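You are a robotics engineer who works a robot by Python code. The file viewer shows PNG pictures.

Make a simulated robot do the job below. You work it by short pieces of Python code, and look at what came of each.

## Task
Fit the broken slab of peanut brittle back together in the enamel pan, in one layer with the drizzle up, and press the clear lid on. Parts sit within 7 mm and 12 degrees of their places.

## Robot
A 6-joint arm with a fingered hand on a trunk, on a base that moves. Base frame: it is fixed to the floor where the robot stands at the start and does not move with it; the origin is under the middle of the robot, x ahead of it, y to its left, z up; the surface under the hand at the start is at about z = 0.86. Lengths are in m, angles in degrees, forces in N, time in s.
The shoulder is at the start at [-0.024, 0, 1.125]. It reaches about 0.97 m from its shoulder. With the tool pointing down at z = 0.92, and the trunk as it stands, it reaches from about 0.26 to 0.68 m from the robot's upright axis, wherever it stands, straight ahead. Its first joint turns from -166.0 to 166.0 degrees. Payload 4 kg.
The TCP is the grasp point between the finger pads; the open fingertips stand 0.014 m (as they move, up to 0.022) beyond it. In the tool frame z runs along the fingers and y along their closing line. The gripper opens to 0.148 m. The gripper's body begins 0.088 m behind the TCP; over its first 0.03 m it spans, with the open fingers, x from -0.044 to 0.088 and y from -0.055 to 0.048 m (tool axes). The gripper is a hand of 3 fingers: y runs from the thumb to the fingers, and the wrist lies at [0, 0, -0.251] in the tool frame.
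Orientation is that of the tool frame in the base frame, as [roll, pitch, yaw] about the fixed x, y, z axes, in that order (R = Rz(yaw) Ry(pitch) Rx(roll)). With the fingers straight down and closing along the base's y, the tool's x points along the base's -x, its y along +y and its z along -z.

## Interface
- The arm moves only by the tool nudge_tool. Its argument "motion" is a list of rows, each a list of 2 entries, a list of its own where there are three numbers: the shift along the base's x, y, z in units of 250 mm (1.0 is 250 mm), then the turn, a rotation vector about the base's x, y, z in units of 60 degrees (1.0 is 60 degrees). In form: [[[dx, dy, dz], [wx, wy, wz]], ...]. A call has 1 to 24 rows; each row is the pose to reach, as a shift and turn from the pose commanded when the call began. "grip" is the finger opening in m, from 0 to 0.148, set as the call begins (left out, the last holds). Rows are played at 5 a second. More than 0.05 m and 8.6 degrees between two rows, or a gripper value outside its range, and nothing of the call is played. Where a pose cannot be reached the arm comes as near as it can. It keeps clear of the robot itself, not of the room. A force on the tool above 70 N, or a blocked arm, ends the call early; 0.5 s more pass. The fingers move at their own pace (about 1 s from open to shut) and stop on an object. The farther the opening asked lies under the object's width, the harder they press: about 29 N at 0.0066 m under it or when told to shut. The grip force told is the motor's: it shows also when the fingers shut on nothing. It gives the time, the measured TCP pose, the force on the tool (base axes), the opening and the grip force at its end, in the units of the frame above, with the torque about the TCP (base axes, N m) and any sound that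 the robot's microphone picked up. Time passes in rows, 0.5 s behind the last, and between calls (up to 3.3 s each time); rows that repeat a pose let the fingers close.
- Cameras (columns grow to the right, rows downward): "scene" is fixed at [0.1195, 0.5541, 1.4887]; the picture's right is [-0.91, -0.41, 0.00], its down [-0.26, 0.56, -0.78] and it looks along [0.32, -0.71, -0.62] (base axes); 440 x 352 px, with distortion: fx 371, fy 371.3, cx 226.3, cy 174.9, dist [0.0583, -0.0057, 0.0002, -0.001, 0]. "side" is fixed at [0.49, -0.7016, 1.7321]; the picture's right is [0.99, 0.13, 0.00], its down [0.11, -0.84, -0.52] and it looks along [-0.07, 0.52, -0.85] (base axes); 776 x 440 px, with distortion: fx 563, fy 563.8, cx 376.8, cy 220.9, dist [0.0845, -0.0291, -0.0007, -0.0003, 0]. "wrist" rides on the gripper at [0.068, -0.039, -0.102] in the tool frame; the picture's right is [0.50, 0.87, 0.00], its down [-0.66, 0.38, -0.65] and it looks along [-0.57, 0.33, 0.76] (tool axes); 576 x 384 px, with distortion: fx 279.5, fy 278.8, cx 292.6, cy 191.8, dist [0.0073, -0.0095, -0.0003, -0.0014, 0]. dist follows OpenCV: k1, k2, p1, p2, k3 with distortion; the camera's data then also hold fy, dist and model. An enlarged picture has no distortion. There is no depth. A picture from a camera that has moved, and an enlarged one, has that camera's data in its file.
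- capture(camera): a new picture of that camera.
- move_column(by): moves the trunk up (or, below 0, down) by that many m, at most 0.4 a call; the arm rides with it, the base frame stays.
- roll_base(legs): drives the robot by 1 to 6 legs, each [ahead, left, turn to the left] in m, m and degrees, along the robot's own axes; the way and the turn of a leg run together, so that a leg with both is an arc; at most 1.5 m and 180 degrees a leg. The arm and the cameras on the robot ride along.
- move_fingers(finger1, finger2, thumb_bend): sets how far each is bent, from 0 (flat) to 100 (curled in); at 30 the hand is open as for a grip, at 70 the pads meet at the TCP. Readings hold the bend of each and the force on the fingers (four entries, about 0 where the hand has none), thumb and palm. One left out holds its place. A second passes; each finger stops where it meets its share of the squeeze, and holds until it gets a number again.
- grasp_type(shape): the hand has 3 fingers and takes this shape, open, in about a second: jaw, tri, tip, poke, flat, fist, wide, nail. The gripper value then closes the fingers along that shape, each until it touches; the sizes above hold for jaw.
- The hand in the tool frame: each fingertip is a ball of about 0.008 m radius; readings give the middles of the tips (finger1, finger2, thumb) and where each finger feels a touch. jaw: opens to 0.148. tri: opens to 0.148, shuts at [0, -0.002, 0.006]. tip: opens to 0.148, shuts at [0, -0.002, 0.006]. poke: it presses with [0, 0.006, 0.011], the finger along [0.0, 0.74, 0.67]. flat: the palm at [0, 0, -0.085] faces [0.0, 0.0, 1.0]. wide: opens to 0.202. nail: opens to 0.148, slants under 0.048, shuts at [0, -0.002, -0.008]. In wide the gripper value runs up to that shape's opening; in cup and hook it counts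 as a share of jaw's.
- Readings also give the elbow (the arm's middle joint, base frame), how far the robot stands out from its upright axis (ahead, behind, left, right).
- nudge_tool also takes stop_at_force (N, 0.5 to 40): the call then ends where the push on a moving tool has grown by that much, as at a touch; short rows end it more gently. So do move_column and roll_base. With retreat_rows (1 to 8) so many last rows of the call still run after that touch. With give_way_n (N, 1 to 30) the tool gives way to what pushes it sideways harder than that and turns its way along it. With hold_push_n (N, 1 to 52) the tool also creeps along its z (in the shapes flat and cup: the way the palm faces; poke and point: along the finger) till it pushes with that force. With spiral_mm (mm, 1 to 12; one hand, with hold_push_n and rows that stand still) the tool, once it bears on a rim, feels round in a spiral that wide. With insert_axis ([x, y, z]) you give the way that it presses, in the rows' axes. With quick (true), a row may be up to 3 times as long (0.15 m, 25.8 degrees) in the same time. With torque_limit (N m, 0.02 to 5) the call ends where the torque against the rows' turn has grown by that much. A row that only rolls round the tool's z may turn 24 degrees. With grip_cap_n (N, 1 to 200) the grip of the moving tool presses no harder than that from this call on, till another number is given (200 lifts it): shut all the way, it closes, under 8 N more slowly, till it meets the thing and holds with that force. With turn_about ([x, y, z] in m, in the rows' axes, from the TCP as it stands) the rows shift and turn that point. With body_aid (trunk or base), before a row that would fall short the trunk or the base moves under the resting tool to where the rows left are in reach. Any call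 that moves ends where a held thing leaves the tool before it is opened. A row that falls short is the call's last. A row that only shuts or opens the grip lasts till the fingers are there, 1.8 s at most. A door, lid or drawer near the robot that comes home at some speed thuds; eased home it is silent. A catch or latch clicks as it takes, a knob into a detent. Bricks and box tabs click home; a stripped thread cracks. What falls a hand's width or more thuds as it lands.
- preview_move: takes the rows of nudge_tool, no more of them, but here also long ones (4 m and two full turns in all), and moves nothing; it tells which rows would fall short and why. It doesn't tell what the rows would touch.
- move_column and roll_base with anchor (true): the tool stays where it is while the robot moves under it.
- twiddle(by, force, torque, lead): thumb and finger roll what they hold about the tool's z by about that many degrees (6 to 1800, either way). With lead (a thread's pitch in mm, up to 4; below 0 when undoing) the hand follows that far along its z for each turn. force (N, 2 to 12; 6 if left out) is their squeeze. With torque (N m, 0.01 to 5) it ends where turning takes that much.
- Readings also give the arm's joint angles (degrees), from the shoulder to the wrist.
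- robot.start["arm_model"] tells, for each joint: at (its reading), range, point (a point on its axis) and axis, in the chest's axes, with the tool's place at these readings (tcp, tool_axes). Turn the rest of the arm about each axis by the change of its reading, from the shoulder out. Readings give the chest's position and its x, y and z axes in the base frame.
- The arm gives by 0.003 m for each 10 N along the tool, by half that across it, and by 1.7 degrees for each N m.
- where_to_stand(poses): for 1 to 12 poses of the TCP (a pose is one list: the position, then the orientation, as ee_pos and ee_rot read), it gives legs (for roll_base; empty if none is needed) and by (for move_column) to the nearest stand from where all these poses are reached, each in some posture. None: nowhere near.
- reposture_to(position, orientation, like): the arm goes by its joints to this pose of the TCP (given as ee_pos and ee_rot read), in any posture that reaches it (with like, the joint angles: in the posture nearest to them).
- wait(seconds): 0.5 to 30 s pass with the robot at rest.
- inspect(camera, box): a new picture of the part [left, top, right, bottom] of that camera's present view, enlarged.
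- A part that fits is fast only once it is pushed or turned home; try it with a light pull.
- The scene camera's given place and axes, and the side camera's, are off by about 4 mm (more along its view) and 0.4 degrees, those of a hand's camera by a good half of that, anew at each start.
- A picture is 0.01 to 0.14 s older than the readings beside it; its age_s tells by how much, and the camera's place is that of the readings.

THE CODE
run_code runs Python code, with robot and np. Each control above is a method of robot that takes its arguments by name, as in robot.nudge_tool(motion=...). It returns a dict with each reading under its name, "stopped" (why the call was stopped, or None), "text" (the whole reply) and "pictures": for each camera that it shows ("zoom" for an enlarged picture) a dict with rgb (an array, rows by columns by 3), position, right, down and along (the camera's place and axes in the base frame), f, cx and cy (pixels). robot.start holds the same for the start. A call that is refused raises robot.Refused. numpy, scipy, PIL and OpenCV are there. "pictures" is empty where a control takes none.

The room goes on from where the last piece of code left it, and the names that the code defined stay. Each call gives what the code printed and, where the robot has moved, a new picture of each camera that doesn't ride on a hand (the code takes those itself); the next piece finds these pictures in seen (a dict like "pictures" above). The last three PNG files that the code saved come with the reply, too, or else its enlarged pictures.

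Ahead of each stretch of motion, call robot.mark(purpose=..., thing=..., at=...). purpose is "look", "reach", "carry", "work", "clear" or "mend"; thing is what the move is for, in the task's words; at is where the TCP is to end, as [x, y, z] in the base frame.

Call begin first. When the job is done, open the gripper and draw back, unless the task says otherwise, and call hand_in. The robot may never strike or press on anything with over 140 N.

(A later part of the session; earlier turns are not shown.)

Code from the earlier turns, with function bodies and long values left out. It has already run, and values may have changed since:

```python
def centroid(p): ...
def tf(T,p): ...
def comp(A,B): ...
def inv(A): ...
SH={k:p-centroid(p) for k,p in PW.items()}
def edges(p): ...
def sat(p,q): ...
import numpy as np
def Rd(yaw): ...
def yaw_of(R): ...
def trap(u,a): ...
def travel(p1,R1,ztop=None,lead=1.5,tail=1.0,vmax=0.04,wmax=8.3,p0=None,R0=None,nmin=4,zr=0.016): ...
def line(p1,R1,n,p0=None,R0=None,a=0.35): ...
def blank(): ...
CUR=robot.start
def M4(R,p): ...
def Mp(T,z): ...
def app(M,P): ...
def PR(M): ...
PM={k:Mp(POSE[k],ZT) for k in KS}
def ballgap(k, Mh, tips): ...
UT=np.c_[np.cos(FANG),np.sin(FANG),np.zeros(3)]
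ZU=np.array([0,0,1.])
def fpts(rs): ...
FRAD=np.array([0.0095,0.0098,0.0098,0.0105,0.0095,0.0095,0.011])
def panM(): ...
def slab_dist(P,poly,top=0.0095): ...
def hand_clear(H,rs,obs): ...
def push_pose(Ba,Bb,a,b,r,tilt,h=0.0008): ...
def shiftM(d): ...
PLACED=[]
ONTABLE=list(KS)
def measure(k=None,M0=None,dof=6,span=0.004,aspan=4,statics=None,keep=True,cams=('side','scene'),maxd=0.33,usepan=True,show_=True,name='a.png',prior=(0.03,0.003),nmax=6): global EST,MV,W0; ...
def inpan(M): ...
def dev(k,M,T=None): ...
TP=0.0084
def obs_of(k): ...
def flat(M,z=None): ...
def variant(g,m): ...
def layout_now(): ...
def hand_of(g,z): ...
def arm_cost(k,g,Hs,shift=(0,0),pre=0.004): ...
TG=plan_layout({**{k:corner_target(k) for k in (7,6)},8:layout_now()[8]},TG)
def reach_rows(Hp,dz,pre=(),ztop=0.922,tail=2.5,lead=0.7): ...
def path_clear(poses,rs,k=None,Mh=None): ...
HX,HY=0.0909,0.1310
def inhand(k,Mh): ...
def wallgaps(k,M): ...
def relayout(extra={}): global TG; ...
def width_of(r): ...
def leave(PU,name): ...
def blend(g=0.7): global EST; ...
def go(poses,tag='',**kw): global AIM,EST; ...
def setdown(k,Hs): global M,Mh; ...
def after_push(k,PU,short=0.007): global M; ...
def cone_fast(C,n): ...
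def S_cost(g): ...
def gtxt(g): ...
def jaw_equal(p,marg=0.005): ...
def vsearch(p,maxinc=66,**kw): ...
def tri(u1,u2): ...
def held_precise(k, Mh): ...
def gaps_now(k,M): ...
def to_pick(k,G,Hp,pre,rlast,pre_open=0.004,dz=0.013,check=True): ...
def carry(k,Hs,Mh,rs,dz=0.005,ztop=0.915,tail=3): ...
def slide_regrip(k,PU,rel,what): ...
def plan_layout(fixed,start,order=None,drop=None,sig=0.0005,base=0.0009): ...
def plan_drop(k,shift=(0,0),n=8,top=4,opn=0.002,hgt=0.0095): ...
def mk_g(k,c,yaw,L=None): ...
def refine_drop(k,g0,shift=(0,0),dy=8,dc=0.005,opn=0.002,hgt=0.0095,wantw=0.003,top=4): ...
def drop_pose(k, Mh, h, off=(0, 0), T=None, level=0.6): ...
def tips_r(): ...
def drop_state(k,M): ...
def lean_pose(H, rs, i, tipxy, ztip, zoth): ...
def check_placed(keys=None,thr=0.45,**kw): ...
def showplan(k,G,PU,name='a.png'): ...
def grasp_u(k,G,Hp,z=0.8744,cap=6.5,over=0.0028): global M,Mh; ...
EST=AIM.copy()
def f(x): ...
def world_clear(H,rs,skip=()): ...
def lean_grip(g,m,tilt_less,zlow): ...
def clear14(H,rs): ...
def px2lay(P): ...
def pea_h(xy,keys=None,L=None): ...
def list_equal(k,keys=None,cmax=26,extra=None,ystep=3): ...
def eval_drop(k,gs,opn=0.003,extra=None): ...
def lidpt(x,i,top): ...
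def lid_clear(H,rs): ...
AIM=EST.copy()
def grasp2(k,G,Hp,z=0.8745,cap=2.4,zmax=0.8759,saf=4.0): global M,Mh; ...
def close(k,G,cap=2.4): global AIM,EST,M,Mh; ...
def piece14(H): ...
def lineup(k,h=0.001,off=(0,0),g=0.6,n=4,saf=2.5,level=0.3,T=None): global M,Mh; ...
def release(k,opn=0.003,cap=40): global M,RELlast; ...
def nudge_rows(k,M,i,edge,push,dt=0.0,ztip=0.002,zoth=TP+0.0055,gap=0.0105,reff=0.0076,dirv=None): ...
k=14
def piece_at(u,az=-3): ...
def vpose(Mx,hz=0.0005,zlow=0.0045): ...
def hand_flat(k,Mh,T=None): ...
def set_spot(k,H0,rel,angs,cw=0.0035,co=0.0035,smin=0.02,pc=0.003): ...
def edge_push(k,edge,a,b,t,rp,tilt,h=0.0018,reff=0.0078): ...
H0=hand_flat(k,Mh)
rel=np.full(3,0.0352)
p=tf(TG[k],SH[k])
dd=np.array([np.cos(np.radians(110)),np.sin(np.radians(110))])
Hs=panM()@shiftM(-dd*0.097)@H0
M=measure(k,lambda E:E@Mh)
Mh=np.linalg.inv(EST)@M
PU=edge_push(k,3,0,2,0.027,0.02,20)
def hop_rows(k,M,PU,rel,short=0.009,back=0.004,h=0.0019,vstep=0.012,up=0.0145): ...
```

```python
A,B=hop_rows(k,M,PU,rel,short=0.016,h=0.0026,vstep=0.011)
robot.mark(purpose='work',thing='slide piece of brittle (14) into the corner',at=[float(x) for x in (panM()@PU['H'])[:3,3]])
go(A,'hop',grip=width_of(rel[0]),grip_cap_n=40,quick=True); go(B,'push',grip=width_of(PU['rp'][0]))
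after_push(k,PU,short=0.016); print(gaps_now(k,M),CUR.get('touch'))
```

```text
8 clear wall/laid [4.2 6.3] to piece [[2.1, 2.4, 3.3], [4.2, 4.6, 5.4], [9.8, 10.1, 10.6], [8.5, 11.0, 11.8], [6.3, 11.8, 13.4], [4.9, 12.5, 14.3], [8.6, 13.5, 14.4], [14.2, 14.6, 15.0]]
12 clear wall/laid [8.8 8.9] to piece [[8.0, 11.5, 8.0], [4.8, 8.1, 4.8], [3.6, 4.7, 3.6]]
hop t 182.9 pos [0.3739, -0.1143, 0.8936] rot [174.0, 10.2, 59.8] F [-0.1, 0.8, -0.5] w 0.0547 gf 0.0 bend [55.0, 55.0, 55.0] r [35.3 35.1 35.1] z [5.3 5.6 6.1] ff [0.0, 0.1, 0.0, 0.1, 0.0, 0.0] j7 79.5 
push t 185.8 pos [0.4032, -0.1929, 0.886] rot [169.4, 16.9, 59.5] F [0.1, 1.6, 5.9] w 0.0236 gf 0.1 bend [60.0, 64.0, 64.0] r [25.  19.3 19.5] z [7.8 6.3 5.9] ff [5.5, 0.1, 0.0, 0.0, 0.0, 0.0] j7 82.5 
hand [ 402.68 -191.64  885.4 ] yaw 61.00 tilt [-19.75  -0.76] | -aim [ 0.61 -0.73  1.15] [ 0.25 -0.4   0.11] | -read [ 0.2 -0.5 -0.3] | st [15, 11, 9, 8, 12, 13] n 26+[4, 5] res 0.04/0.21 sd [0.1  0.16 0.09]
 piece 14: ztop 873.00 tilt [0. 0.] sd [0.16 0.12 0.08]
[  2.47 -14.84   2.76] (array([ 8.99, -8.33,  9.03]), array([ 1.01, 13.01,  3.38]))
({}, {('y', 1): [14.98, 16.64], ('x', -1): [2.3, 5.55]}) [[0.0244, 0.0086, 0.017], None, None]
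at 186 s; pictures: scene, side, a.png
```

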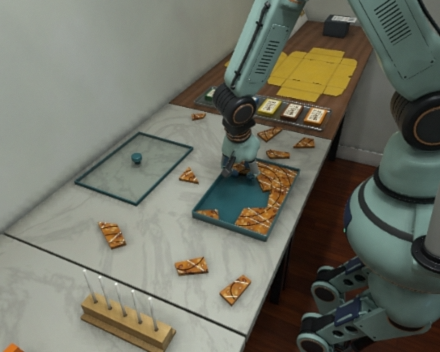

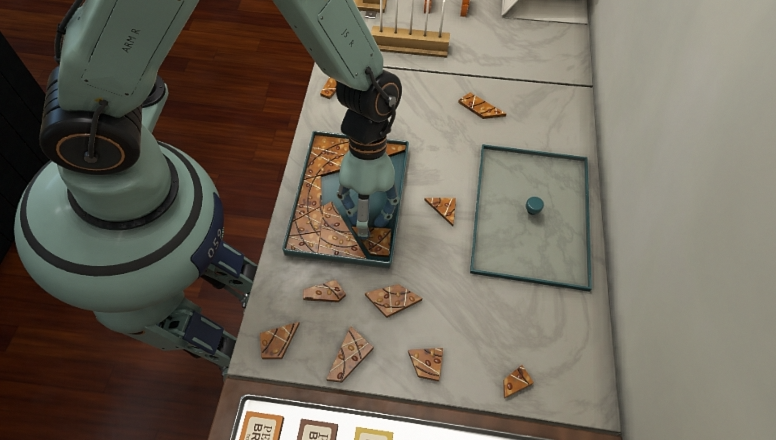

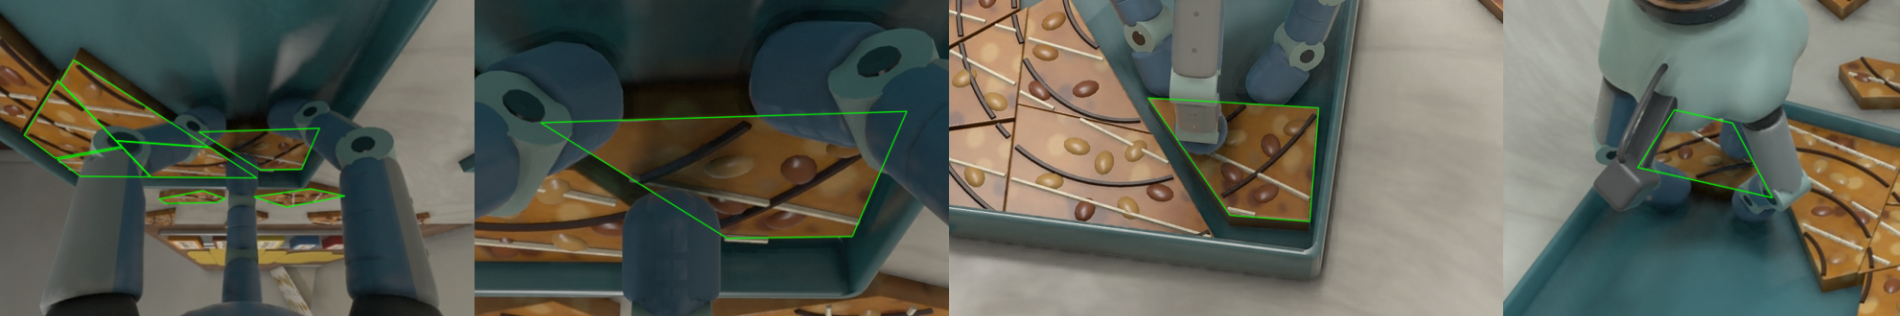

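```python
EST=AIM.copy(); p0,R0=PR(EST); dw=panM()[:3,:3]@np.array([0.05,1.0,0])
go([(p0+[0,0,0.0022],R0),(p0+[0,0,0.0022]+dw*0.003,R0),(p0+[0,0,0.0022]+dw*0.006,R0)],'push',stop_at_force=5)
check_placed(name=None)
M=measure(k,panM()@shiftM([0,0.006])@np.linalg.inv(panM())@flat(M),dof=3,span=0.004,aspan=5); print(dev(k,M),gaps_now(k,M),CUR.get('touch'),ballgap(k,np.linalg.inv(EST)@M,np.array(CUR['fingertips'])))
```

```text
push t 186.9 pos [0.4025, -0.2001, 0.8858] rot [169.6, 17.0, 59.3] F [0.0, -0.1, 0.4] w 0.0236 gf 0.0 bend [63.0, 64.0, 64.0] r [20.2 19.3 19.5] z [5.9 6.3 5.9] ff [0.1, 0.0, 0.1, 0.0, 0.0, 0.0] j7 81.7 
pan: n 22 sides [0, 1, 2, 3] res 0.044 moved [ 0.01 -0.01  0.01] []
8 dev [ 0.27  0.23 -0.03] change [ 0.23  0.25 -0.02] n 6 [0, 1, 2, 3] res 0.08/0.21 
7 dev [-0.14 -0.06 -0.08] change [-0.13 -0.04 -0.07] n 5 [0, 1, 2, 3] res 0.06/0.14 
6 dev [-0.    0.25  0.19] change [0.01 0.25 0.2 ] n 5 [0, 2, 3] res 0.07/0.18 
5 dev [-0.09 -0.05 -0.15] change [-0.09 -0.03 -0.14] n 6 [0, 1, 2, 3] res 0.06/0.19 
3 dev [ 0.04 -0.18 -0.04] change [ 0.02 -0.15 -0.03] n 6 [0, 1, 2, 3] res 0.03/0.22 
9 dev [0.25 0.12 0.31] change [0.22 0.14 0.32] n 7 [0, 1, 2, 3] res 0.13/0.25 
15 dev [-0.13  0.2   0.05] change [-0.17  0.21  0.06] n 6 [0, 1, 2, 3] res 0.03/0.24 
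11 dev [0.1  0.02 0.15] change [0.07 0.03 0.16] n 10 [0, 1, 2, 3] res 0.13/0.36 
hand [ 402.81 -198.63  885.98] yaw 60.94 tilt [-19.88  -0.48] | -aim [ 1.09 -1.73 -0.48] [ 0.12 -0.15  0.01] | -read [ 0.9 -0.6  0. ] | st [15, 11, 9, 8, 3, 12] n 25+[4, 5] res 0.05/0.18 sd [0.1 0.1 0.1]
 piece 14: ztop 873.00 tilt [0. 0.] sd [0.17 0.13 0.08]
[ 3.36 -8.16  3.34] ({15: np.float64(1.97), 11: np.float64(1.61)}, {('y', 1): [8.27, 10.25], ('x', -1): [2.9, 6.69]}) None (array([ 7.49, -9.06,  9.  ]), array([ 3.93, 13.63,  4.01]))
at 187 s; pictures: scene, side, a.png
```

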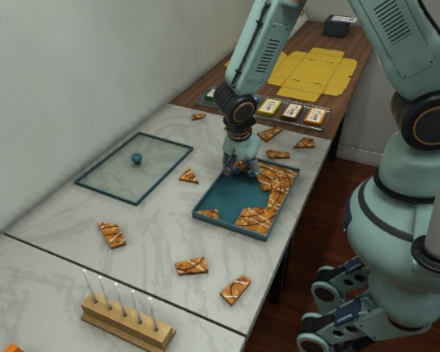

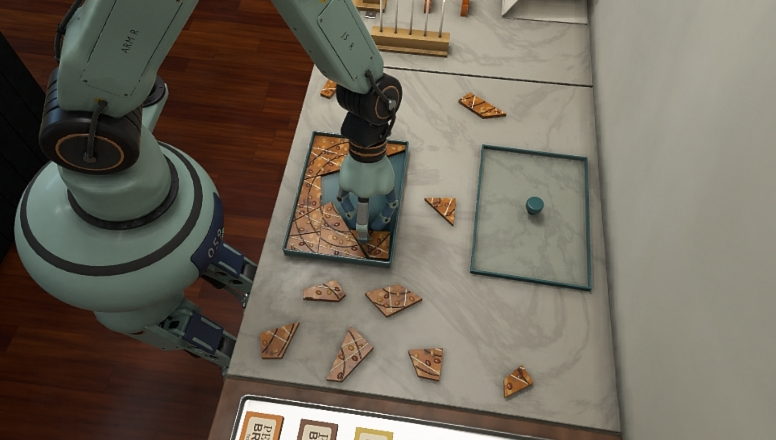

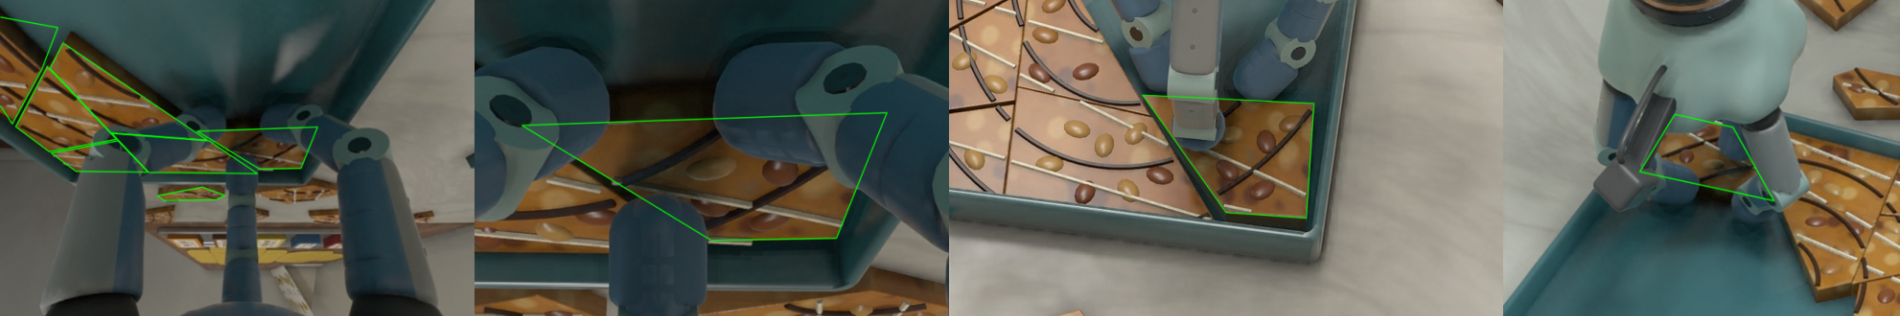

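```python
def finish_edge(k,M,PU,edge,reff=0.0073,h=0.0036,extra=(0,0),n=4,saf=4.0):
    iP=np.linalg.inv(panM()); H=iP@EST; rp=PU['rp']; B=app(H,UT*rp[:,None]+ZU*0.006)[:,:2]; p=tf(inpan(M),SH[k]); e,nn,Ln=edges(p); a,b=PU['a'],PU['b']
    t=(B[a]-p[edge])@e[edge]; q=tf(TG[k],SH[k])+extra; e2,n2,_=edges(q); A=q[edge]+e2[edge]*t+n2[edge]*reff; Bb=A+e2[edge]*np.sign((B[b]-B[a])@e[edge])*np.linalg.norm(B[b]-B[a])
    H1=push_pose(A,Bb,a,b,rp,PU['tilt'],h); print('move',np.round((H1-H)[:3,3]*1000,1),'clear',[np.round(x.min()*1000,1) for x in hand_clear(H1,rp,obs_of(k))])
    return go(line(*PR(panM()@H1),n,a=0.3),'home',stop_at_force=saf)
blend(0.6); finish_edge(k,M,PU,3,extra=(0,0.0002))
M=measure(k,panM()@Mp(TG[k],TP),dof=3,span=0.003,aspan=4); print(dev(k,M),gaps_now(k,M),CUR.get('touch'))
```

```text
move [-5.2  8.7 -0.9] clear [np.float64(4.0), np.float64(4.2)]
home t 188.0 pos [0.4062, -0.2085, 0.885] rot [169.6, 17.0, 59.3] F [-0.3, 0.3, 1.0] w 0.0236 gf 0.1 bend [63.0, 64.0, 64.0] r [20.2 19.3 19.5] z [5.9 6.3 5.9] ff [0.6, 0.0, 0.0, 0.0, 0.4, 0.0] j7 80.7 
hand [ 406.5  -207.17  885.04] yaw 60.97 tilt [-19.89  -0.47] | -aim [-0.99 -0.44 -0.21] [ 0.1  -0.13  0.03] | -read [ 0.4 -0.1  0.1] | st [15, 11, 9, 8, 12, 13] n 27+[3, 4] res 0.05/0.22 sd [0.09 0.09 0.08]
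 piece 14: ztop 873.00 tilt [0. 0.] sd [0.23 0.13 0.14]
[ 1.3   0.16 -0.06] ({15: np.float64(0.49), 11: np.float64(0.91)}, {('y', 1): [0.2, 0.27], ('x', -1): [2.55, 3.16]}) [[0.0141, 0.0129, 0.0151], None, [-0.005, -0.0165, 0.0112]]
at 188 s; pictures: scene, side, a.png
```

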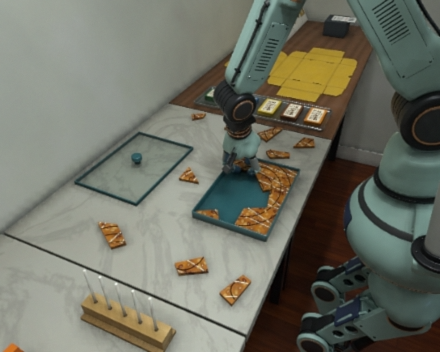

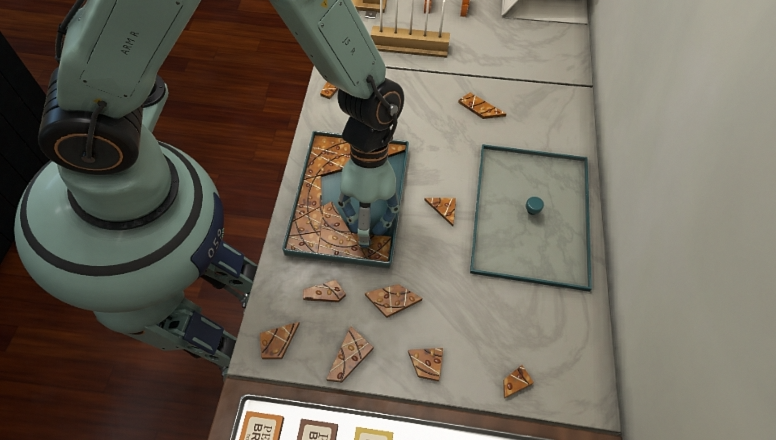

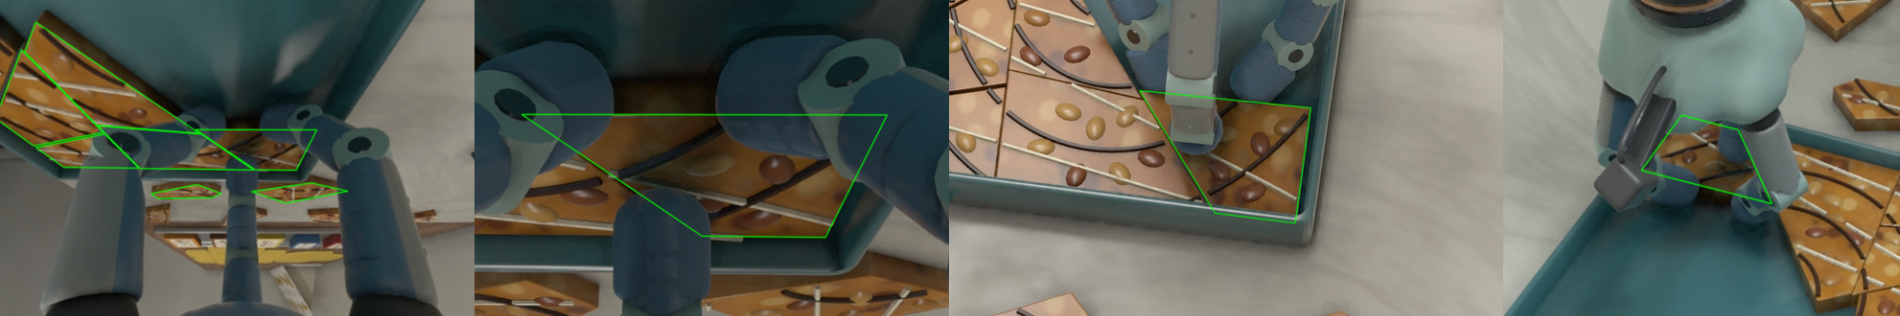

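```python
PM[k]=flat(M); PLACED.append(k); PUlast=PU; RELlast=PU['rp'].copy(); relayout(); print(ONTABLE,PLACED)
k=17; gs=list_equal(17,cmax=20); L=layout_now(); p=tf(TG[k],SH[k]); print(np.round(p*1000,1),np.round(centroid(p)*1000,1))
def eval_hop(k,gs,angs,pushes):
    o=[]
    for g in gs:
        for m in range(3):
            gv=variant(g,m); H0=hand_of(gv,0.0142); sp=set_spot(k,H0,gv['r']+0.002,angs)
            if not sp: continue
            s,ang=sp[0]; d=np.array([np.cos(np.radians(ang)),np.sin(np.radians(ang))]); best=None
            for PU in pushes:
                c1,info=arm_cost(k,gv,[panM()@shiftM(-d*s)@H0,panM()@PU['H']],(0,0))
                hop=abs((yaw_of(PR(PU['H'])[1])-gv['yaw']+180)%360-180); c1+=0.15*hop+300*s+gv['cone']
                if best is None or c1<best[0]: best=(c1,gv,PU,info,s,ang,hop)
            o.append(best)
    o.sort(key=lambda x:x[0])
    for i,(c1,gv,PU,info,s,ang,hop) in enumerate(o[:6]): print(i,f'{c1:.0f}',gtxt(gv),'set',s,ang,'hop',round(hop),'pushers',PU['a'],PU['b'],{a:(np.round(b).tolist() if a=='turn' else b if a!='tc' else round(float(b)*1000,1)) for a,b in info.items() if a in('turn','j7','tc','j4')})
    return o
for t in (0.022,0.026,0.030):
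    PU=edge_push(k,3,0,2,t,0.02,20,h=0.0036); B=app(PU['H'],UT*0.02+ZU*0.006); print(t,np.round(B*1000,1).tolist(),[np.round(x.min()*1000,1) for x in hand_clear(PU['H'],PU['rp'],obs_of(k))])
blank()
```

```text
17 dev [-0.   1.7] 0.5 {2: 1.5, 11: 2.3, 14: 0.4, 16: 1.0, 0: 0.6}
16 dev [-0.3  1.6] 0.2 {2: 1.9, 4: 1.4, 17: 1.0, 0: 0.4, 1: 2.5}
19 dev [-0.2 -1.3] 0.3 {4: 2.6, 6: 0.9, 12: 1.9, 0: 0.6, 18: 2.4}
[1, 2, 4, 10, 12, 13, 16, 17, 18, 19] [8, 7, 6, 5, 3, 9, 15, 11, 14]
yaw 45 r [29. 29. 29.] edges [0 3 1] inc [21. 37. 44.] marg [10. 41. 34.] cone 20 bary [-0.23  0.65  0.58] peanut [0.  0.  3.1]
yaw 48 r [30. 30. 30.] edges [0 3 1] inc [18. 34. 47.] marg [10. 42. 35.] cone 20 bary [-0.19  0.62  0.56] peanut [0.  0.  3.2]
yaw 51 r [30. 30. 30.] edges [0 3 1] inc [15. 31. 50.] marg [ 7. 42. 31.] cone 19 bary [-0.14  0.6   0.54] peanut [0.  0.  2.8]
yaw 87 r [31. 31. 31.] edges [1 3 2] inc [34.  5.  3.] marg [32. 37. 16.] cone 17 bary [0.45 0.47 0.08] peanut [1.7 0.  0. ]
yaw 90 r [31. 31. 31.] edges [1 3 2] inc [31.  8.  0.] marg [34. 38. 18.] cone 13 bary [0.45 0.48 0.07] peanut [2.4 0.  0. ]
yaw 93 r [31. 31. 31.] edges [1 3 2] inc [28. 11.  3.] marg [35. 39. 20.] cone 9 bary [0.46 0.48 0.06] peanut [2.9 0.  0. ]
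yaw 96 r [31. 31. 31.] edges [1 3 2] inc [25. 14.  6.] marg [35. 40. 22.] cone 5 bary [0.46 0.49 0.05] peanut [3.2 0.  0. ]
yaw 99 r [30. 30. 31.] edges [1 3 2] inc [22. 17.  9.] marg [33. 41. 25.] cone 0 bary [0.46 0.5  0.04] peanut [3.3 0.  0. ]
yaw 102 r [31. 31. 31.] edges [1 3 2] inc [19. 20. 12.] marg [32. 42. 24.] cone 5 bary [0.46 0.5  0.04] peanut [3.3 0.  0. ]
yaw 105 r [31. 31. 31.] edges [1 3 2] inc [16. 23. 15.] marg [30. 43. 22.] cone 9 bary [0.46 0.51 0.03] peanut [3.1 0.  0. ]
yaw 108 r [31. 31. 31.] edges [1 3 2] inc [13. 26. 18.] marg [28. 44. 20.] cone 13 bary [0.46 0.52 0.02] peanut [2.7 0.  0. ]
yaw 111 r [31. 31. 31.] edges [1 3 2] inc [10. 29. 21.] marg [26. 45. 18.] cone 18 bary [0.45 0.53 0.02] peanut [2. 0. 0.]
[[ -4.2  59.4]
 [-18.1  78.2]
 [-90.3  76.8]
 [-89.9  25.7]] [-55.8  58.1]
0.022 [[-66.6, 26.5, 11.6], [-60.8, 59.0, 21.9], [-34.3, 39.2, 11.6]] [np.float64(5.4), np.float64(13.3)]
0.026 [[-62.8, 27.9, 11.6], [-57.1, 60.5, 21.9], [-30.6, 40.6, 11.6]] [np.float64(8.9), np.float64(12.2)]
0.03 [[-59.1, 29.4, 11.6], [-53.4, 62.0, 21.9], [-26.9, 42.1, 11.6]] [np.float64(12.4), np.float64(11.2)]
at 188 s; pictures: z.png
```

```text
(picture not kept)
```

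```python
pushes=[edge_push(k,3,a,b,0.028,0.02,20,h=0.0036) for a,b in ((0,2),(1,0),(2,1))]
print([np.round(app(P_['H'],UT*0.02+ZU*0.006)[:,2]*1000,1) for P_ in pushes])
o=eval_hop(k,[g for g in gs if g['yaw'] in (93,96,99,102) ],range(108,127,2),pushes); blank()
```

```text
[array([11.6, 21.9, 11.6]), array([11.6, 11.6, 21.9]), array([21.9, 11.6, 11.6])]
0 29 yaw 219 r [31. 30. 30.] edges [2 1 3] inc [ 9. 22. 17.] marg [25. 33. 41.] cone 0 bary [0.04 0.46 0.5 ] set 0.064 124 hop 43 pushers 0 2 {'turn': [32.0, 54.0], 'j7': [-36, 69, 76], 'j4': [119, 130, 130], 'tc': 21.2}
1 33 yaw 222 r [31. 31. 31.] edges [2 1 3] inc [12. 19. 20.] marg [24. 32. 42.] cone 5 bary [0.04 0.46 0.5 ] set 0.062 124 hop 40 pushers 0 2 {'turn': [35.0, 54.0], 'j7': [-39, 66, 76], 'j4': [119, 130, 130], 'tc': 21.6}
2 34 yaw 216 r [31. 31. 31.] edges [2 1 3] inc [ 6. 25. 14.] marg [22. 35. 40.] cone 5 bary [0.05 0.46 0.49] set 0.064 124 hop 46 pushers 0 2 {'turn': [29.0, 54.0], 'j7': [-33, 72, 76], 'j4': [119, 130, 130], 'tc': 20.9}
3 34 yaw 339 r [30. 31. 30.] edges [3 2 1] inc [17.  9. 22.] marg [41. 25. 33.] cone 0 bary [0.5  0.04 0.46] set 0.064 124 hop 43 pushers 1 0 {'turn': [152.0, 54.0], 'j7': [-156, -51, -44], 'j4': [119, 130, 130], 'tc': 21.2}
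4 38 yaw 342 r [31. 31. 31.] edges [3 2 1] inc [20. 12. 19.] marg [42. 24. 32.] cone 5 bary [0.5  0.04 0.46] set 0.062 124 hop 40 pushers 1 0 {'turn': [155.0, 54.0], 'j7': [-159, -54, -44], 'j4': [119, 130, 130], 'tc': 21.6}
5 39 yaw 336 r [31. 31. 31.] edges [3 2 1] inc [14.  6. 25.] marg [40. 22. 35.] cone 5 bary [0.49 0.05 0.46] set 0.064 124 hop 46 pushers 1 0 {'turn': [149.0, 54.0], 'j7': [-153, -48, -44], 'j4': [119, 130, 130], 'tc': 20.9}
at 188 s; pictures: z.png
```

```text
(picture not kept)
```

```python
def pick(k,G,Hp,pre,pre_open=0.0035,dz=0.013,z=0.8746,cap=2.4,ztop=0.915):
    r1=G['r']+pre_open
    if len(pre): print('clear',path_clear(pre,RELlast)); go(pre,'leave')
    poses=reach_rows(Hp,dz,(),ztop=ztop,lead=0.3,tail=2); kw={}
    if len(poses)>20:
        p1,R1=PR(Hp); poses=travel(p1+[0,0,dz],R1,ztop=ztop,lead=0.3,tail=2.5,zr=0.011,wmax=13); kw['quick']=True
    pc=path_clear(poses,r1); print(len(poses),'clear',pc); assert pc.min()>3
    robot.mark(purpose='reach',thing=f'piece of brittle ({k})',at=[float(x) for x in Hp[:3,3]])
    go(poses,'over',grip=width_of(r1[0]),grip_cap_n=40,**kw)
    measure(show_=False); check_placed(name='b.png')
    return grasp2(k,G,Hp,z=z,cap=cap)
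_,G,PU,info,s,ang,hop=o[0]; Hp=info['Hp']
pick(k,G,Hp,leave(PUlast,'piece of brittle (14)'))
```

```text
clear [ 5  8 16 27]
leave t 189.3 pos [0.4072, -0.2042, 0.918] rot [172.9, 11.9, 60.3] F [0.1, -0.1, -0.4] w 0.0236 gf 0.0 bend [63.0, 64.0, 64.0] r [20.2 19.8 19.5] z [5.9 5.9 5.9] ff [0.0, 0.0, 0.0, 0.1, 0.0, 0.0] j7 65.4 
10 clear [22 22 19 17 27 55 81 99 98 96]
over t 191.6 pos [0.416, -0.4132, 0.8883] rot [179.8, 0.2, 92.7] F [-0.1, -1.1, -0.2] w 0.0516 gf 0.0 bend [56.0, 56.0, 56.0] r [34.2 34.4 33.8] z [5.6 6.3 5.7] ff [0.0, 0.0, 0.0, 0.0, 0.1, 0.0] j7 -35.9 
hand [ 416.22 -413.54  888.41] yaw 92.77 tilt [-0.05 -0.14] | -aim [-0.61 -0.79  0.08] [-0.05 -0.14 -0.13] | -read [ 0.4 -1.1  0.6] | st [17, 18, 19] n 9+[0, 0] res 0.03/0.22 sd [0.1  0.17 0.2 ]
pan: n 29 sides [0, 1, 2, 3] res 0.042 moved [-0.06  0.01  0.01] []
8 dev [ 0.18  0.38 -0.05] change [ 0.22  0.38 -0.04] n 4 [0, 1, 2, 3] res 0.09/0.17 
7 dev [-0.14 -0.03 -0.05] change [-0.06 -0.03 -0.04] n 6 [0, 1, 2, 3] res 0.10/0.18 
6 dev [-0.16  0.06 -0.04] change [-0.07  0.04 -0.03] n 7 [0, 2, 3] res 0.07/0.19 
5 dev [-0.11  0.02  0.04] change [-0.03  0.02  0.05] n 6 [0, 2, 3] res 0.05/0.19 
3 dev [-0.14 -0.09  0.11] change [-0.08 -0.08  0.12] n 3 [0, 1, 2] res 0.03/0.08 
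9 dev [0.28 0.4  0.09] change [0.33 0.4  0.1 ] n 3 [0, 1, 3] res 0.06/0.18 
15 dev [-0.14  0.6  -0.11] change [-0.1   0.59 -0.1 ] n 4 [0, 1, 2, 3] res 0.12/0.33 
11 dev [0.01 0.15 0.13] change [0.06 0.15 0.14] n 6 [0, 1, 2, 3] res 0.12/0.39 
14 dev [-0.2   0.2   0.02] change [-0.15  0.18  0.03] n 5 [0, 1, 2, 3] res 0.05/0.13 
  updated 15
down t 193.0 pos [0.4182, -0.4132, 0.8761] rot [179.8, 0.2, 92.7] F [-0.3, -0.1, -0.2] w 0.0516 gf 0.1 bend [56.0, 56.0, 56.0] r [34.2 34.4 33.8] z [5.6 6.3 5.7] ff [0.0, 0.0, 0.0, 0.0, 0.1, 0.1] j7 -35.9 
hand [ 417.14 -412.64  875.64] yaw 92.74 tilt [-0.07 -0.21] | -aim [0.31 0.11 1.04] [-0.07 -0.21 -0.16] | -read [ 0.1 -0.5  0.4] | st [17, 18, 19] n 10+[0, 0] res 0.02/0.20 sd [0.1  0.16 0.17]
touch None
close t 194.2 pos [0.4181, -0.4132, 0.8759] rot [179.8, 0.2, 92.7] F [-0.3, -0.2, 0.4] w 0.0418 gf 2.5 bend [59.0, 58.0, 59.0] r [28.9 29.5 27.7] z [5.9 6.6 6.4] ff [1.8, 2.5, 0.0, 0.0, 2.6, 0.0] j7 -36.0 
hand [ 417.14 -412.94  875.39] yaw 92.79 tilt [-0.08 -0.21] | -aim [ 0.   -0.29 -0.25] [-0.01 -0.01  0.05] | -read [ 0.2 -0.8  0.1] | st [18, 19] n 5+[4, 10] res 0.04/0.21 sd [0.16 0.25 0.25]
 piece 17: ztop 869.40 tilt [0.19 0.08] sd [0.21 0.24 0.16 0.09 0.13 0.11]
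in hand [-10.21  -6.19   5.98] [-179.74   -0.29   93.02] tips (array([6.06, 6.94, 5.84]), array([ 0.01, -0.44, -0.57]))
shift [ 0.91 -0.15  0.27] -0.2
at 194 s; pictures: scene, side, b.png, a.png
```

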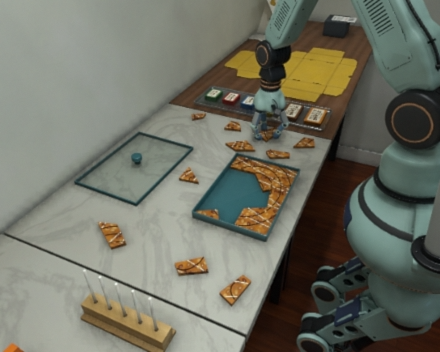

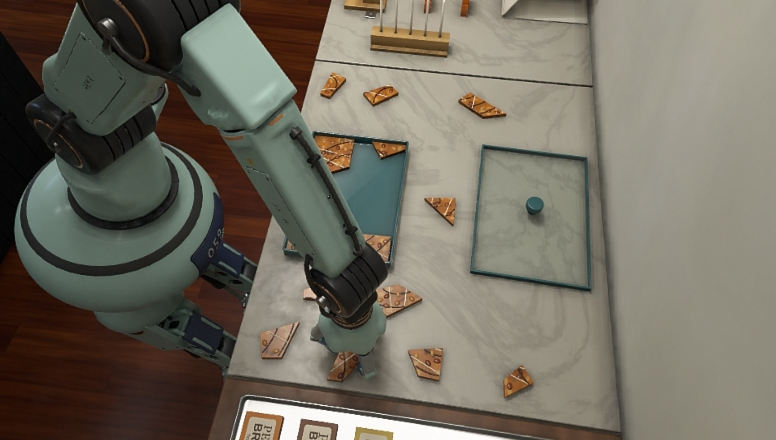

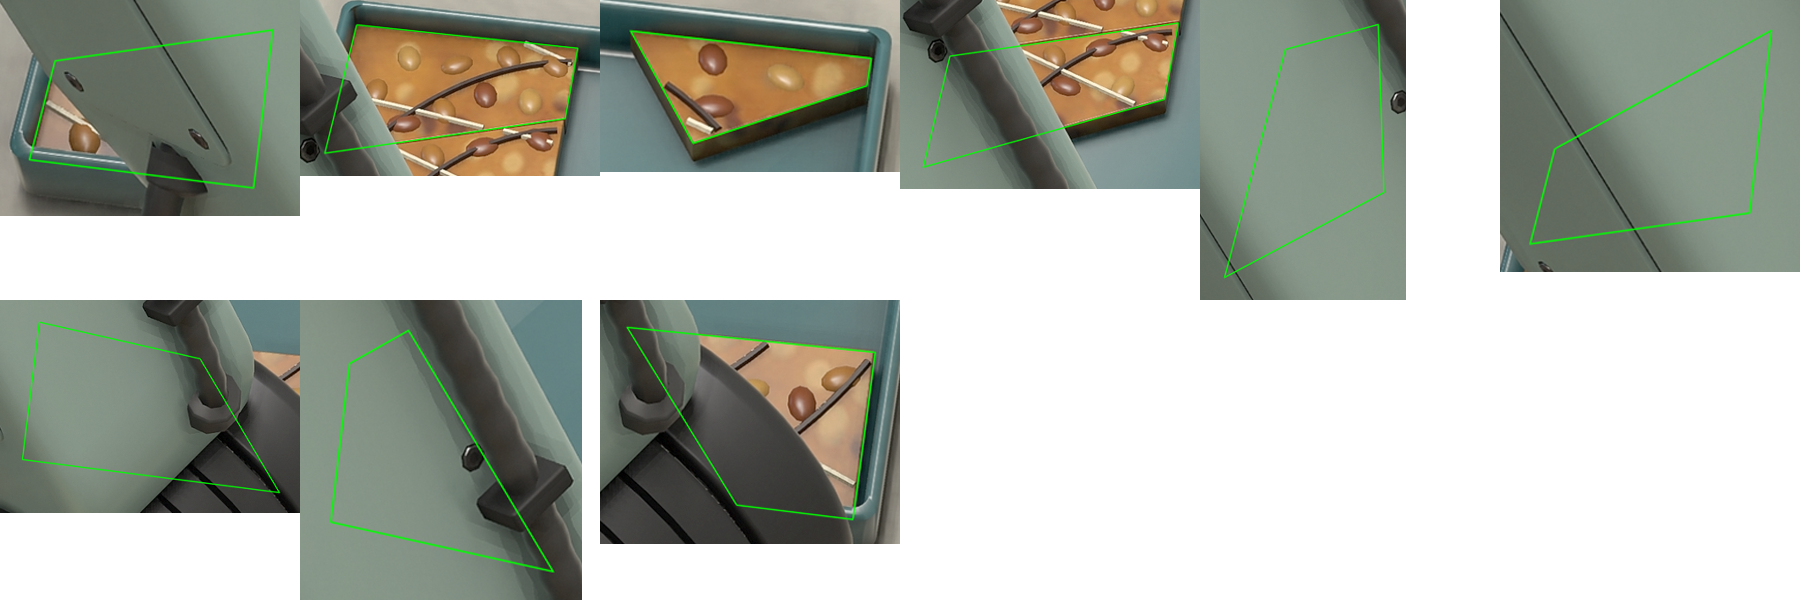

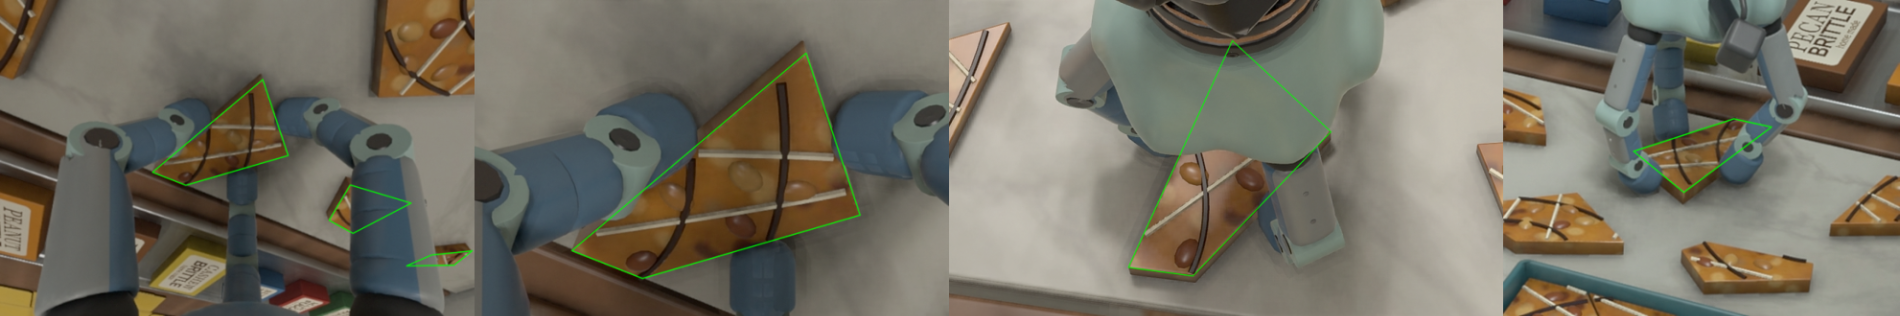

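```python
PM[15]=panM()@Mp(TG[15],TP); check_placed.__defaults__=(None,1.0)
H0=hand_flat(k,Mh); rel=np.full(3,G['r'][0]+0.0018); sp=set_spot(k,H0,rel,range(114,124,2)); print(sp)
s,ang=[x for x in sp if x[1]<=120][0]; dd=np.array([np.cos(np.radians(ang)),np.sin(np.radians(ang))]); Hs=panM()@shiftM(-dd*(s+0.001))@H0; blend(0.4)
r=carry(k,Hs,Mh,rel,dz=0.006,ztop=0.912)
M=measure(k,lambda E:E@Mh,show_=False); Mh=np.linalg.inv(EST)@M; inhand(k,Mh); print(dev(k,M),gaps_now(k,M))
if not r['stopped']:
    setdown(k,Hs); A,B=hop_rows(k,M,PU,rel,short=0.012,h=0.0036,vstep=0.011)
```

```text
[(np.float64(0.066), 122), (np.float64(0.07), 120), (np.float64(0.074), 118), (np.float64(0.078), 116), (np.float64(0.084), 114)]
14 clear [94 97 90 62 25 15 15 15 24 25 26 24 15  9]
carry t 197.5 pos [0.3948, -0.1221, 0.8848] rot [-179.7, -0.3, 38.5] F [-0.1, -0.3, -0.5] w 0.0418 gf 2.5 bend [59.0, 58.0, 59.0] r [28.9 29.5 27.7] z [5.9 6.6 6.4] ff [1.8, 2.5, 0.0, 0.0, 2.6, 0.0] j7 70.3 
hand [ 395.24 -120.87  885.1 ] yaw 38.54 tilt [ 0.41 -0.12] | -aim [-0.14  2.29  0.13] [ 0.41 -0.12 -0.11] | -read [0.3 0.1 0.4] | st [11, 5, 3, 14, 15, 9] n 26+[4, 9] res 0.04/0.23 sd [0.08 0.08 0.09]
 piece 17: ztop 879.23 tilt [ 0.79 -0.46] sd [0.23 0.13 0.13 0.09 0.07 0.08]
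in hand [-10.14  -6.33   5.83] [-1.795e+02 -1.200e-01  9.312e+01] tips (array([6.08, 7.1 , 5.68]), array([-0.35, -0.6 , -0.69]))
[ 35.68 -64.03  -0.2 ] ({}, {('x', -1): [36.38, 36.57]})
set t 198.9 pos [0.3951, -0.1252, 0.8788] rot [179.9, 0.3, 38.5] F [0.4, 0.0, 0.2] w 0.0418 gf 1.9 bend [59.0, 58.0, 59.0] r [28.9 30.5 27.7] z [5.9 6.  6.4] ff [2.3, 2.4, 0.1, 0.0, 2.6, 0.0] j7 71.7 STOP stopped in row 4: the force on the tool changed by as much as was asked; the commanded pose now lies on the row's line, as far along as the tool got
hand [ 395.5  -122.96  879.01] yaw 38.54 tilt [-0.24  0.14] | -aim [0.12 0.2  0.44] [-0.24  0.14 -0.11] | -read [ 0.5  0.3 -0.3] | st [11, 3, 14, 15, 9, 8] n 24+[4, 10] res 0.04/0.24 sd [0.13 0.16 0.16]
 piece 17: ztop 873.12 tilt [0. 0.] sd [0.12 0.09 0.07 0.08]
in hand [-10.37  -6.36   5.92] [-1.7974e+02 -1.2000e-01  9.3110e+01] tips (array([6.28, 7.32, 5.72]), array([-0.1 ,  0.03, -0.57]))
[ 35.62 -61.76  -0.2 ]
7 clear wall/laid [ 4.3 18.8] to piece [[1.7, 1.2, 2.2], [3.7, 3.5, 4.2], [9.6, 9.5, 9.9], [6.8, 9.9, 11.0], [5.2, 10.7, 12.3], [7.3, 12.4, 13.1], [13.3, 14.0, 13.3]]
10 clear wall/laid [16.4 19.7] to piece [[8.2, 11.5, 8.2], [5.0, 8.1, 5.0], [4.1, 5.7, 4.1]]
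at 199 s; pictures: scene, side, a.png
```

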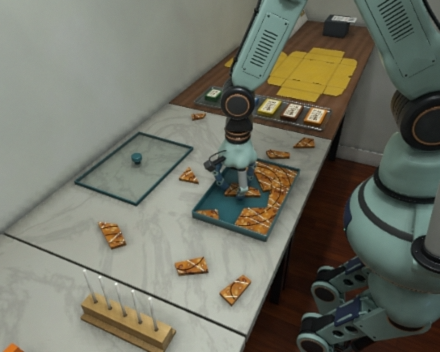

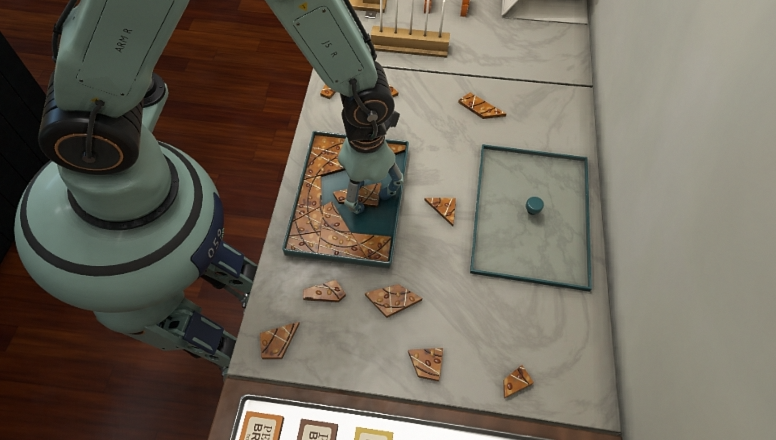

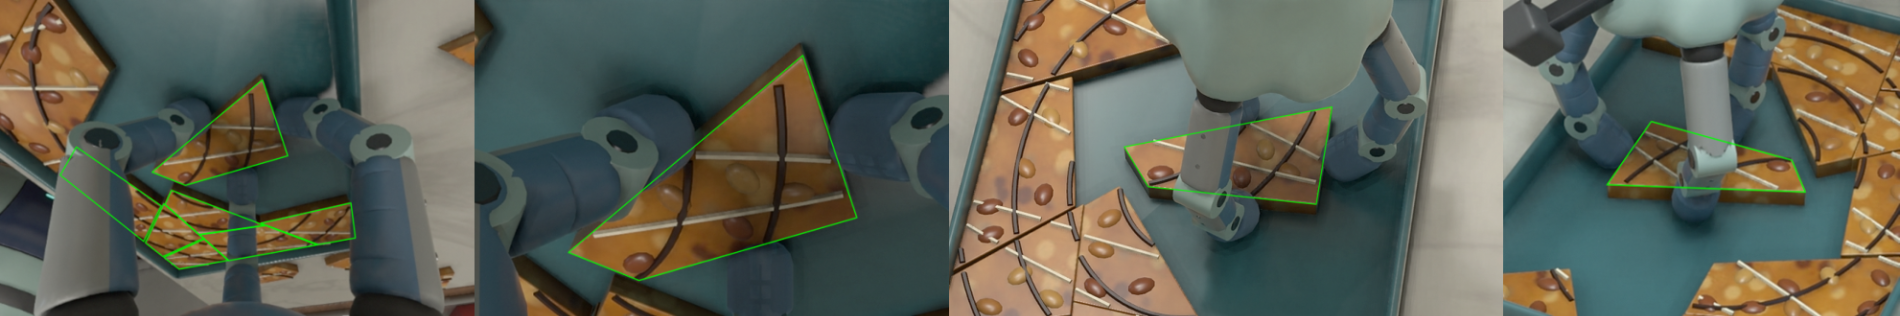

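```python
def hop_push(k,PU,A,B,short,what):
    robot.mark(purpose='work',thing=what,at=[float(x) for x in (panM()@PU['H'])[:3,3]])
    go(A,'hop',grip=width_of(rel[0]),grip_cap_n=40,quick=True); go(B,'push',grip=width_of(PU['rp'][0]))
    after_push(k,PU,short=short); print(gaps_now(k,M),CUR.get('touch'))
hop_push(k,PU,A,B,0.012,'slide piece of brittle (17) against piece 14 and the side wall')
```

```text
hop t 201.4 pos [0.3749, -0.1073, 0.8943] rot [173.8, 10.2, 80.6] F [0.3, 0.5, 0.0] w 0.0476 gf 0.0 bend [57.0, 57.0, 57.0] r [32.3 31.9 32.1] z [5.5 6.2 6.4] ff [0.0, 0.0, 0.1, 0.0, 0.0, 0.1] j7 66.9 
push t 203.9 pos [0.408, -0.1585, 0.891] rot [170.1, 16.8, 79.5] F [-1.3, 7.9, 19.0] w 0.0233 gf 0.0 bend [64.0, 64.0, 64.0] r [19.6 19.4 18.7] z [5.6 6.  6. ] ff [6.1, 0.0, 0.0, 0.0, 14.4, 0.0] j7 74.2 
hand [ 407.76 -157.1   891.46] yaw 81.01 tilt [-18.11  -6.85] | -aim [3.21 2.63 6.2 ] [ 0.56  0.31 -0.06] | -read [ 0.1 -0.5  0.7] | st [11, 14, 15, 9, 8, 10] n 26+[1, 3] res 0.03/0.21 sd [0.07 0.06 0.05]
 piece 17: ztop 873.00 tilt [0. 0.] sd [0.24 3.   0.12]
[  6.33 -15.71  -2.33] (array([  5.08, -14.13,   3.23]), array([ 9.78, 19.23,  9.61]))
({}, {('x', -1): [7.75, 6.05]}) [[0.0182, 0.0065, 0.0154], None, [0.0023, -0.0206, 0.0147]]
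at 204 s; pictures: scene, side, a.png
```

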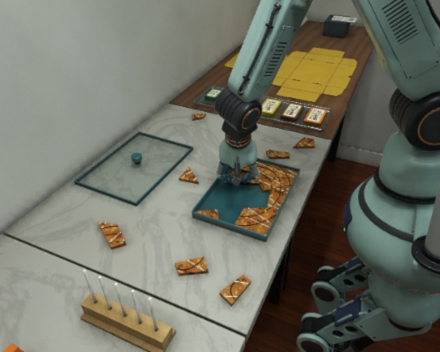

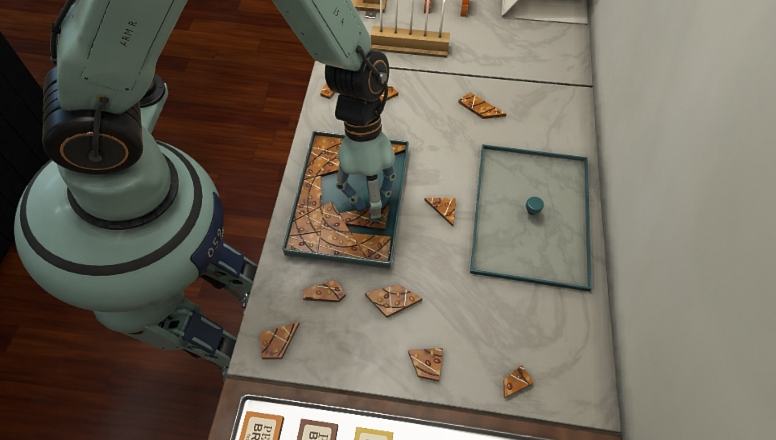

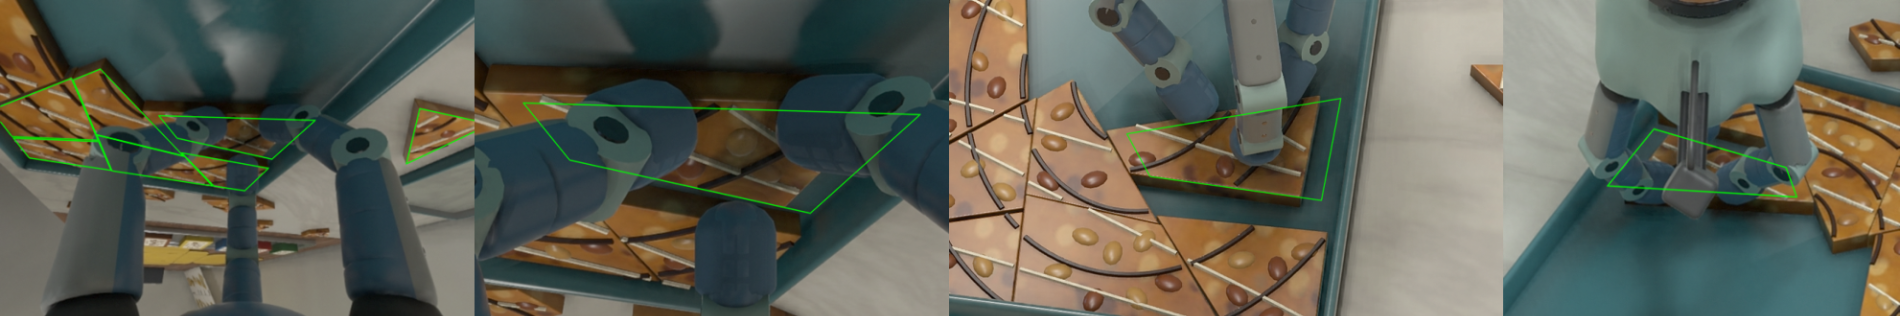

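```python
Ea=EST.copy(); EST=AIM.copy(); p0,R0=PR(EST); dw=panM()[:3,:3]@np.r_[PU['d'],0]; pa=Ea[:3,3]
robot.mark(purpose='mend',thing='piece of brittle (17): take the tips off its top',at=[float(x) for x in pa-dw*0.014+[0,0,0.004]])
go([(pa+[0,0,0.001],R0),(pa-dw*0.004+[0,0,0.004],R0),(pa-dw*0.014+[0,0,0.004],R0)],'off')
T=np.array(TG[k]); T[1:]+=[0.014,-0.017]; T[0]-=np.radians(3)
M=measure(k,panM()@Mp(T,TP),dof=3,span=0.007,aspan=8); print(dev(k,M),gaps_now(k,M),CUR.get('touch')); check_placed()
```

```text
off t 204.9 pos [0.403, -0.1473, 0.8963] rot [169.8, 17.4, 79.5] F [0.1, -0.6, -0.2] w 0.0237 gf 0.0 bend [62.0, 64.0, 63.0] r [21.8 19.4 23.6] z [7.1 6.  6.5] ff [0.0, 0.1, 0.0, 0.0, 0.1, 0.0] j7 75.1 
hand [ 403.86 -146.05  896.63] yaw 81.19 tilt [-18.58  -6.96] | -aim [ 2.99 -1.13  1.17] [0.07 0.26 0.1 ] | -read [ 1.3 -0.6  0.8] | st [11, 14, 15, 9, 8, 10] n 26+[4, 8] res 0.04/0.22 sd [0.07 0.07 0.06]
 piece 17: ztop 873.00 tilt [0. 0.] sd [0.14 0.09 0.07]
[ 15.11 -16.19  -2.41] ({11: np.float64(0.06)}, {('x', -1): [16.56, 14.78]}) None
pan: n 22 sides [0, 1, 2, 3] res 0.041 moved [ 0.09 -0.02 -0.01] []
8 dev [ 0.29  0.27 -0.05] change [ 0.25  0.29 -0.05] n 6 [0, 1, 2, 3] res 0.08/0.21 
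7 dev [-0.13 -0.05 -0.09] change [-0.15 -0.03 -0.09] n 5 [0, 1, 2, 3] res 0.06/0.16 
6 dev [0.03 0.21 0.26] change [0.01 0.22 0.26] n 5 [0, 2, 3] res 0.07/0.20 
5 dev [-0.08 -0.03 -0.14] change [-0.1  -0.01 -0.14] n 6 [0, 1, 2, 3] res 0.08/0.18 
3 dev [ 0.06 -0.15 -0.04] change [ 0.03 -0.13 -0.04] n 6 [0, 1, 2, 3] res 0.04/0.21 
9 dev [0.24 0.18 0.16] change [0.21 0.2  0.16] n 7 [0, 1, 2, 3] res 0.13/0.23 
15 dev [-0.08  0.28  0.04] change [-0.16  0.3   0.03] n 6 [0, 1, 2, 3] res 0.04/0.19 
11 dev [-0.02  0.09  0.16] change [-0.05  0.1   0.16] n 10 [0, 1, 2, 3] res 0.10/0.30 
14 dev [-0.17 -0.09  0.26] change [-0.21 -0.08  0.26] n 4 [0, 3] res 0.05/0.09
at 205 s; pictures: scene, side, a.png, b.png
```

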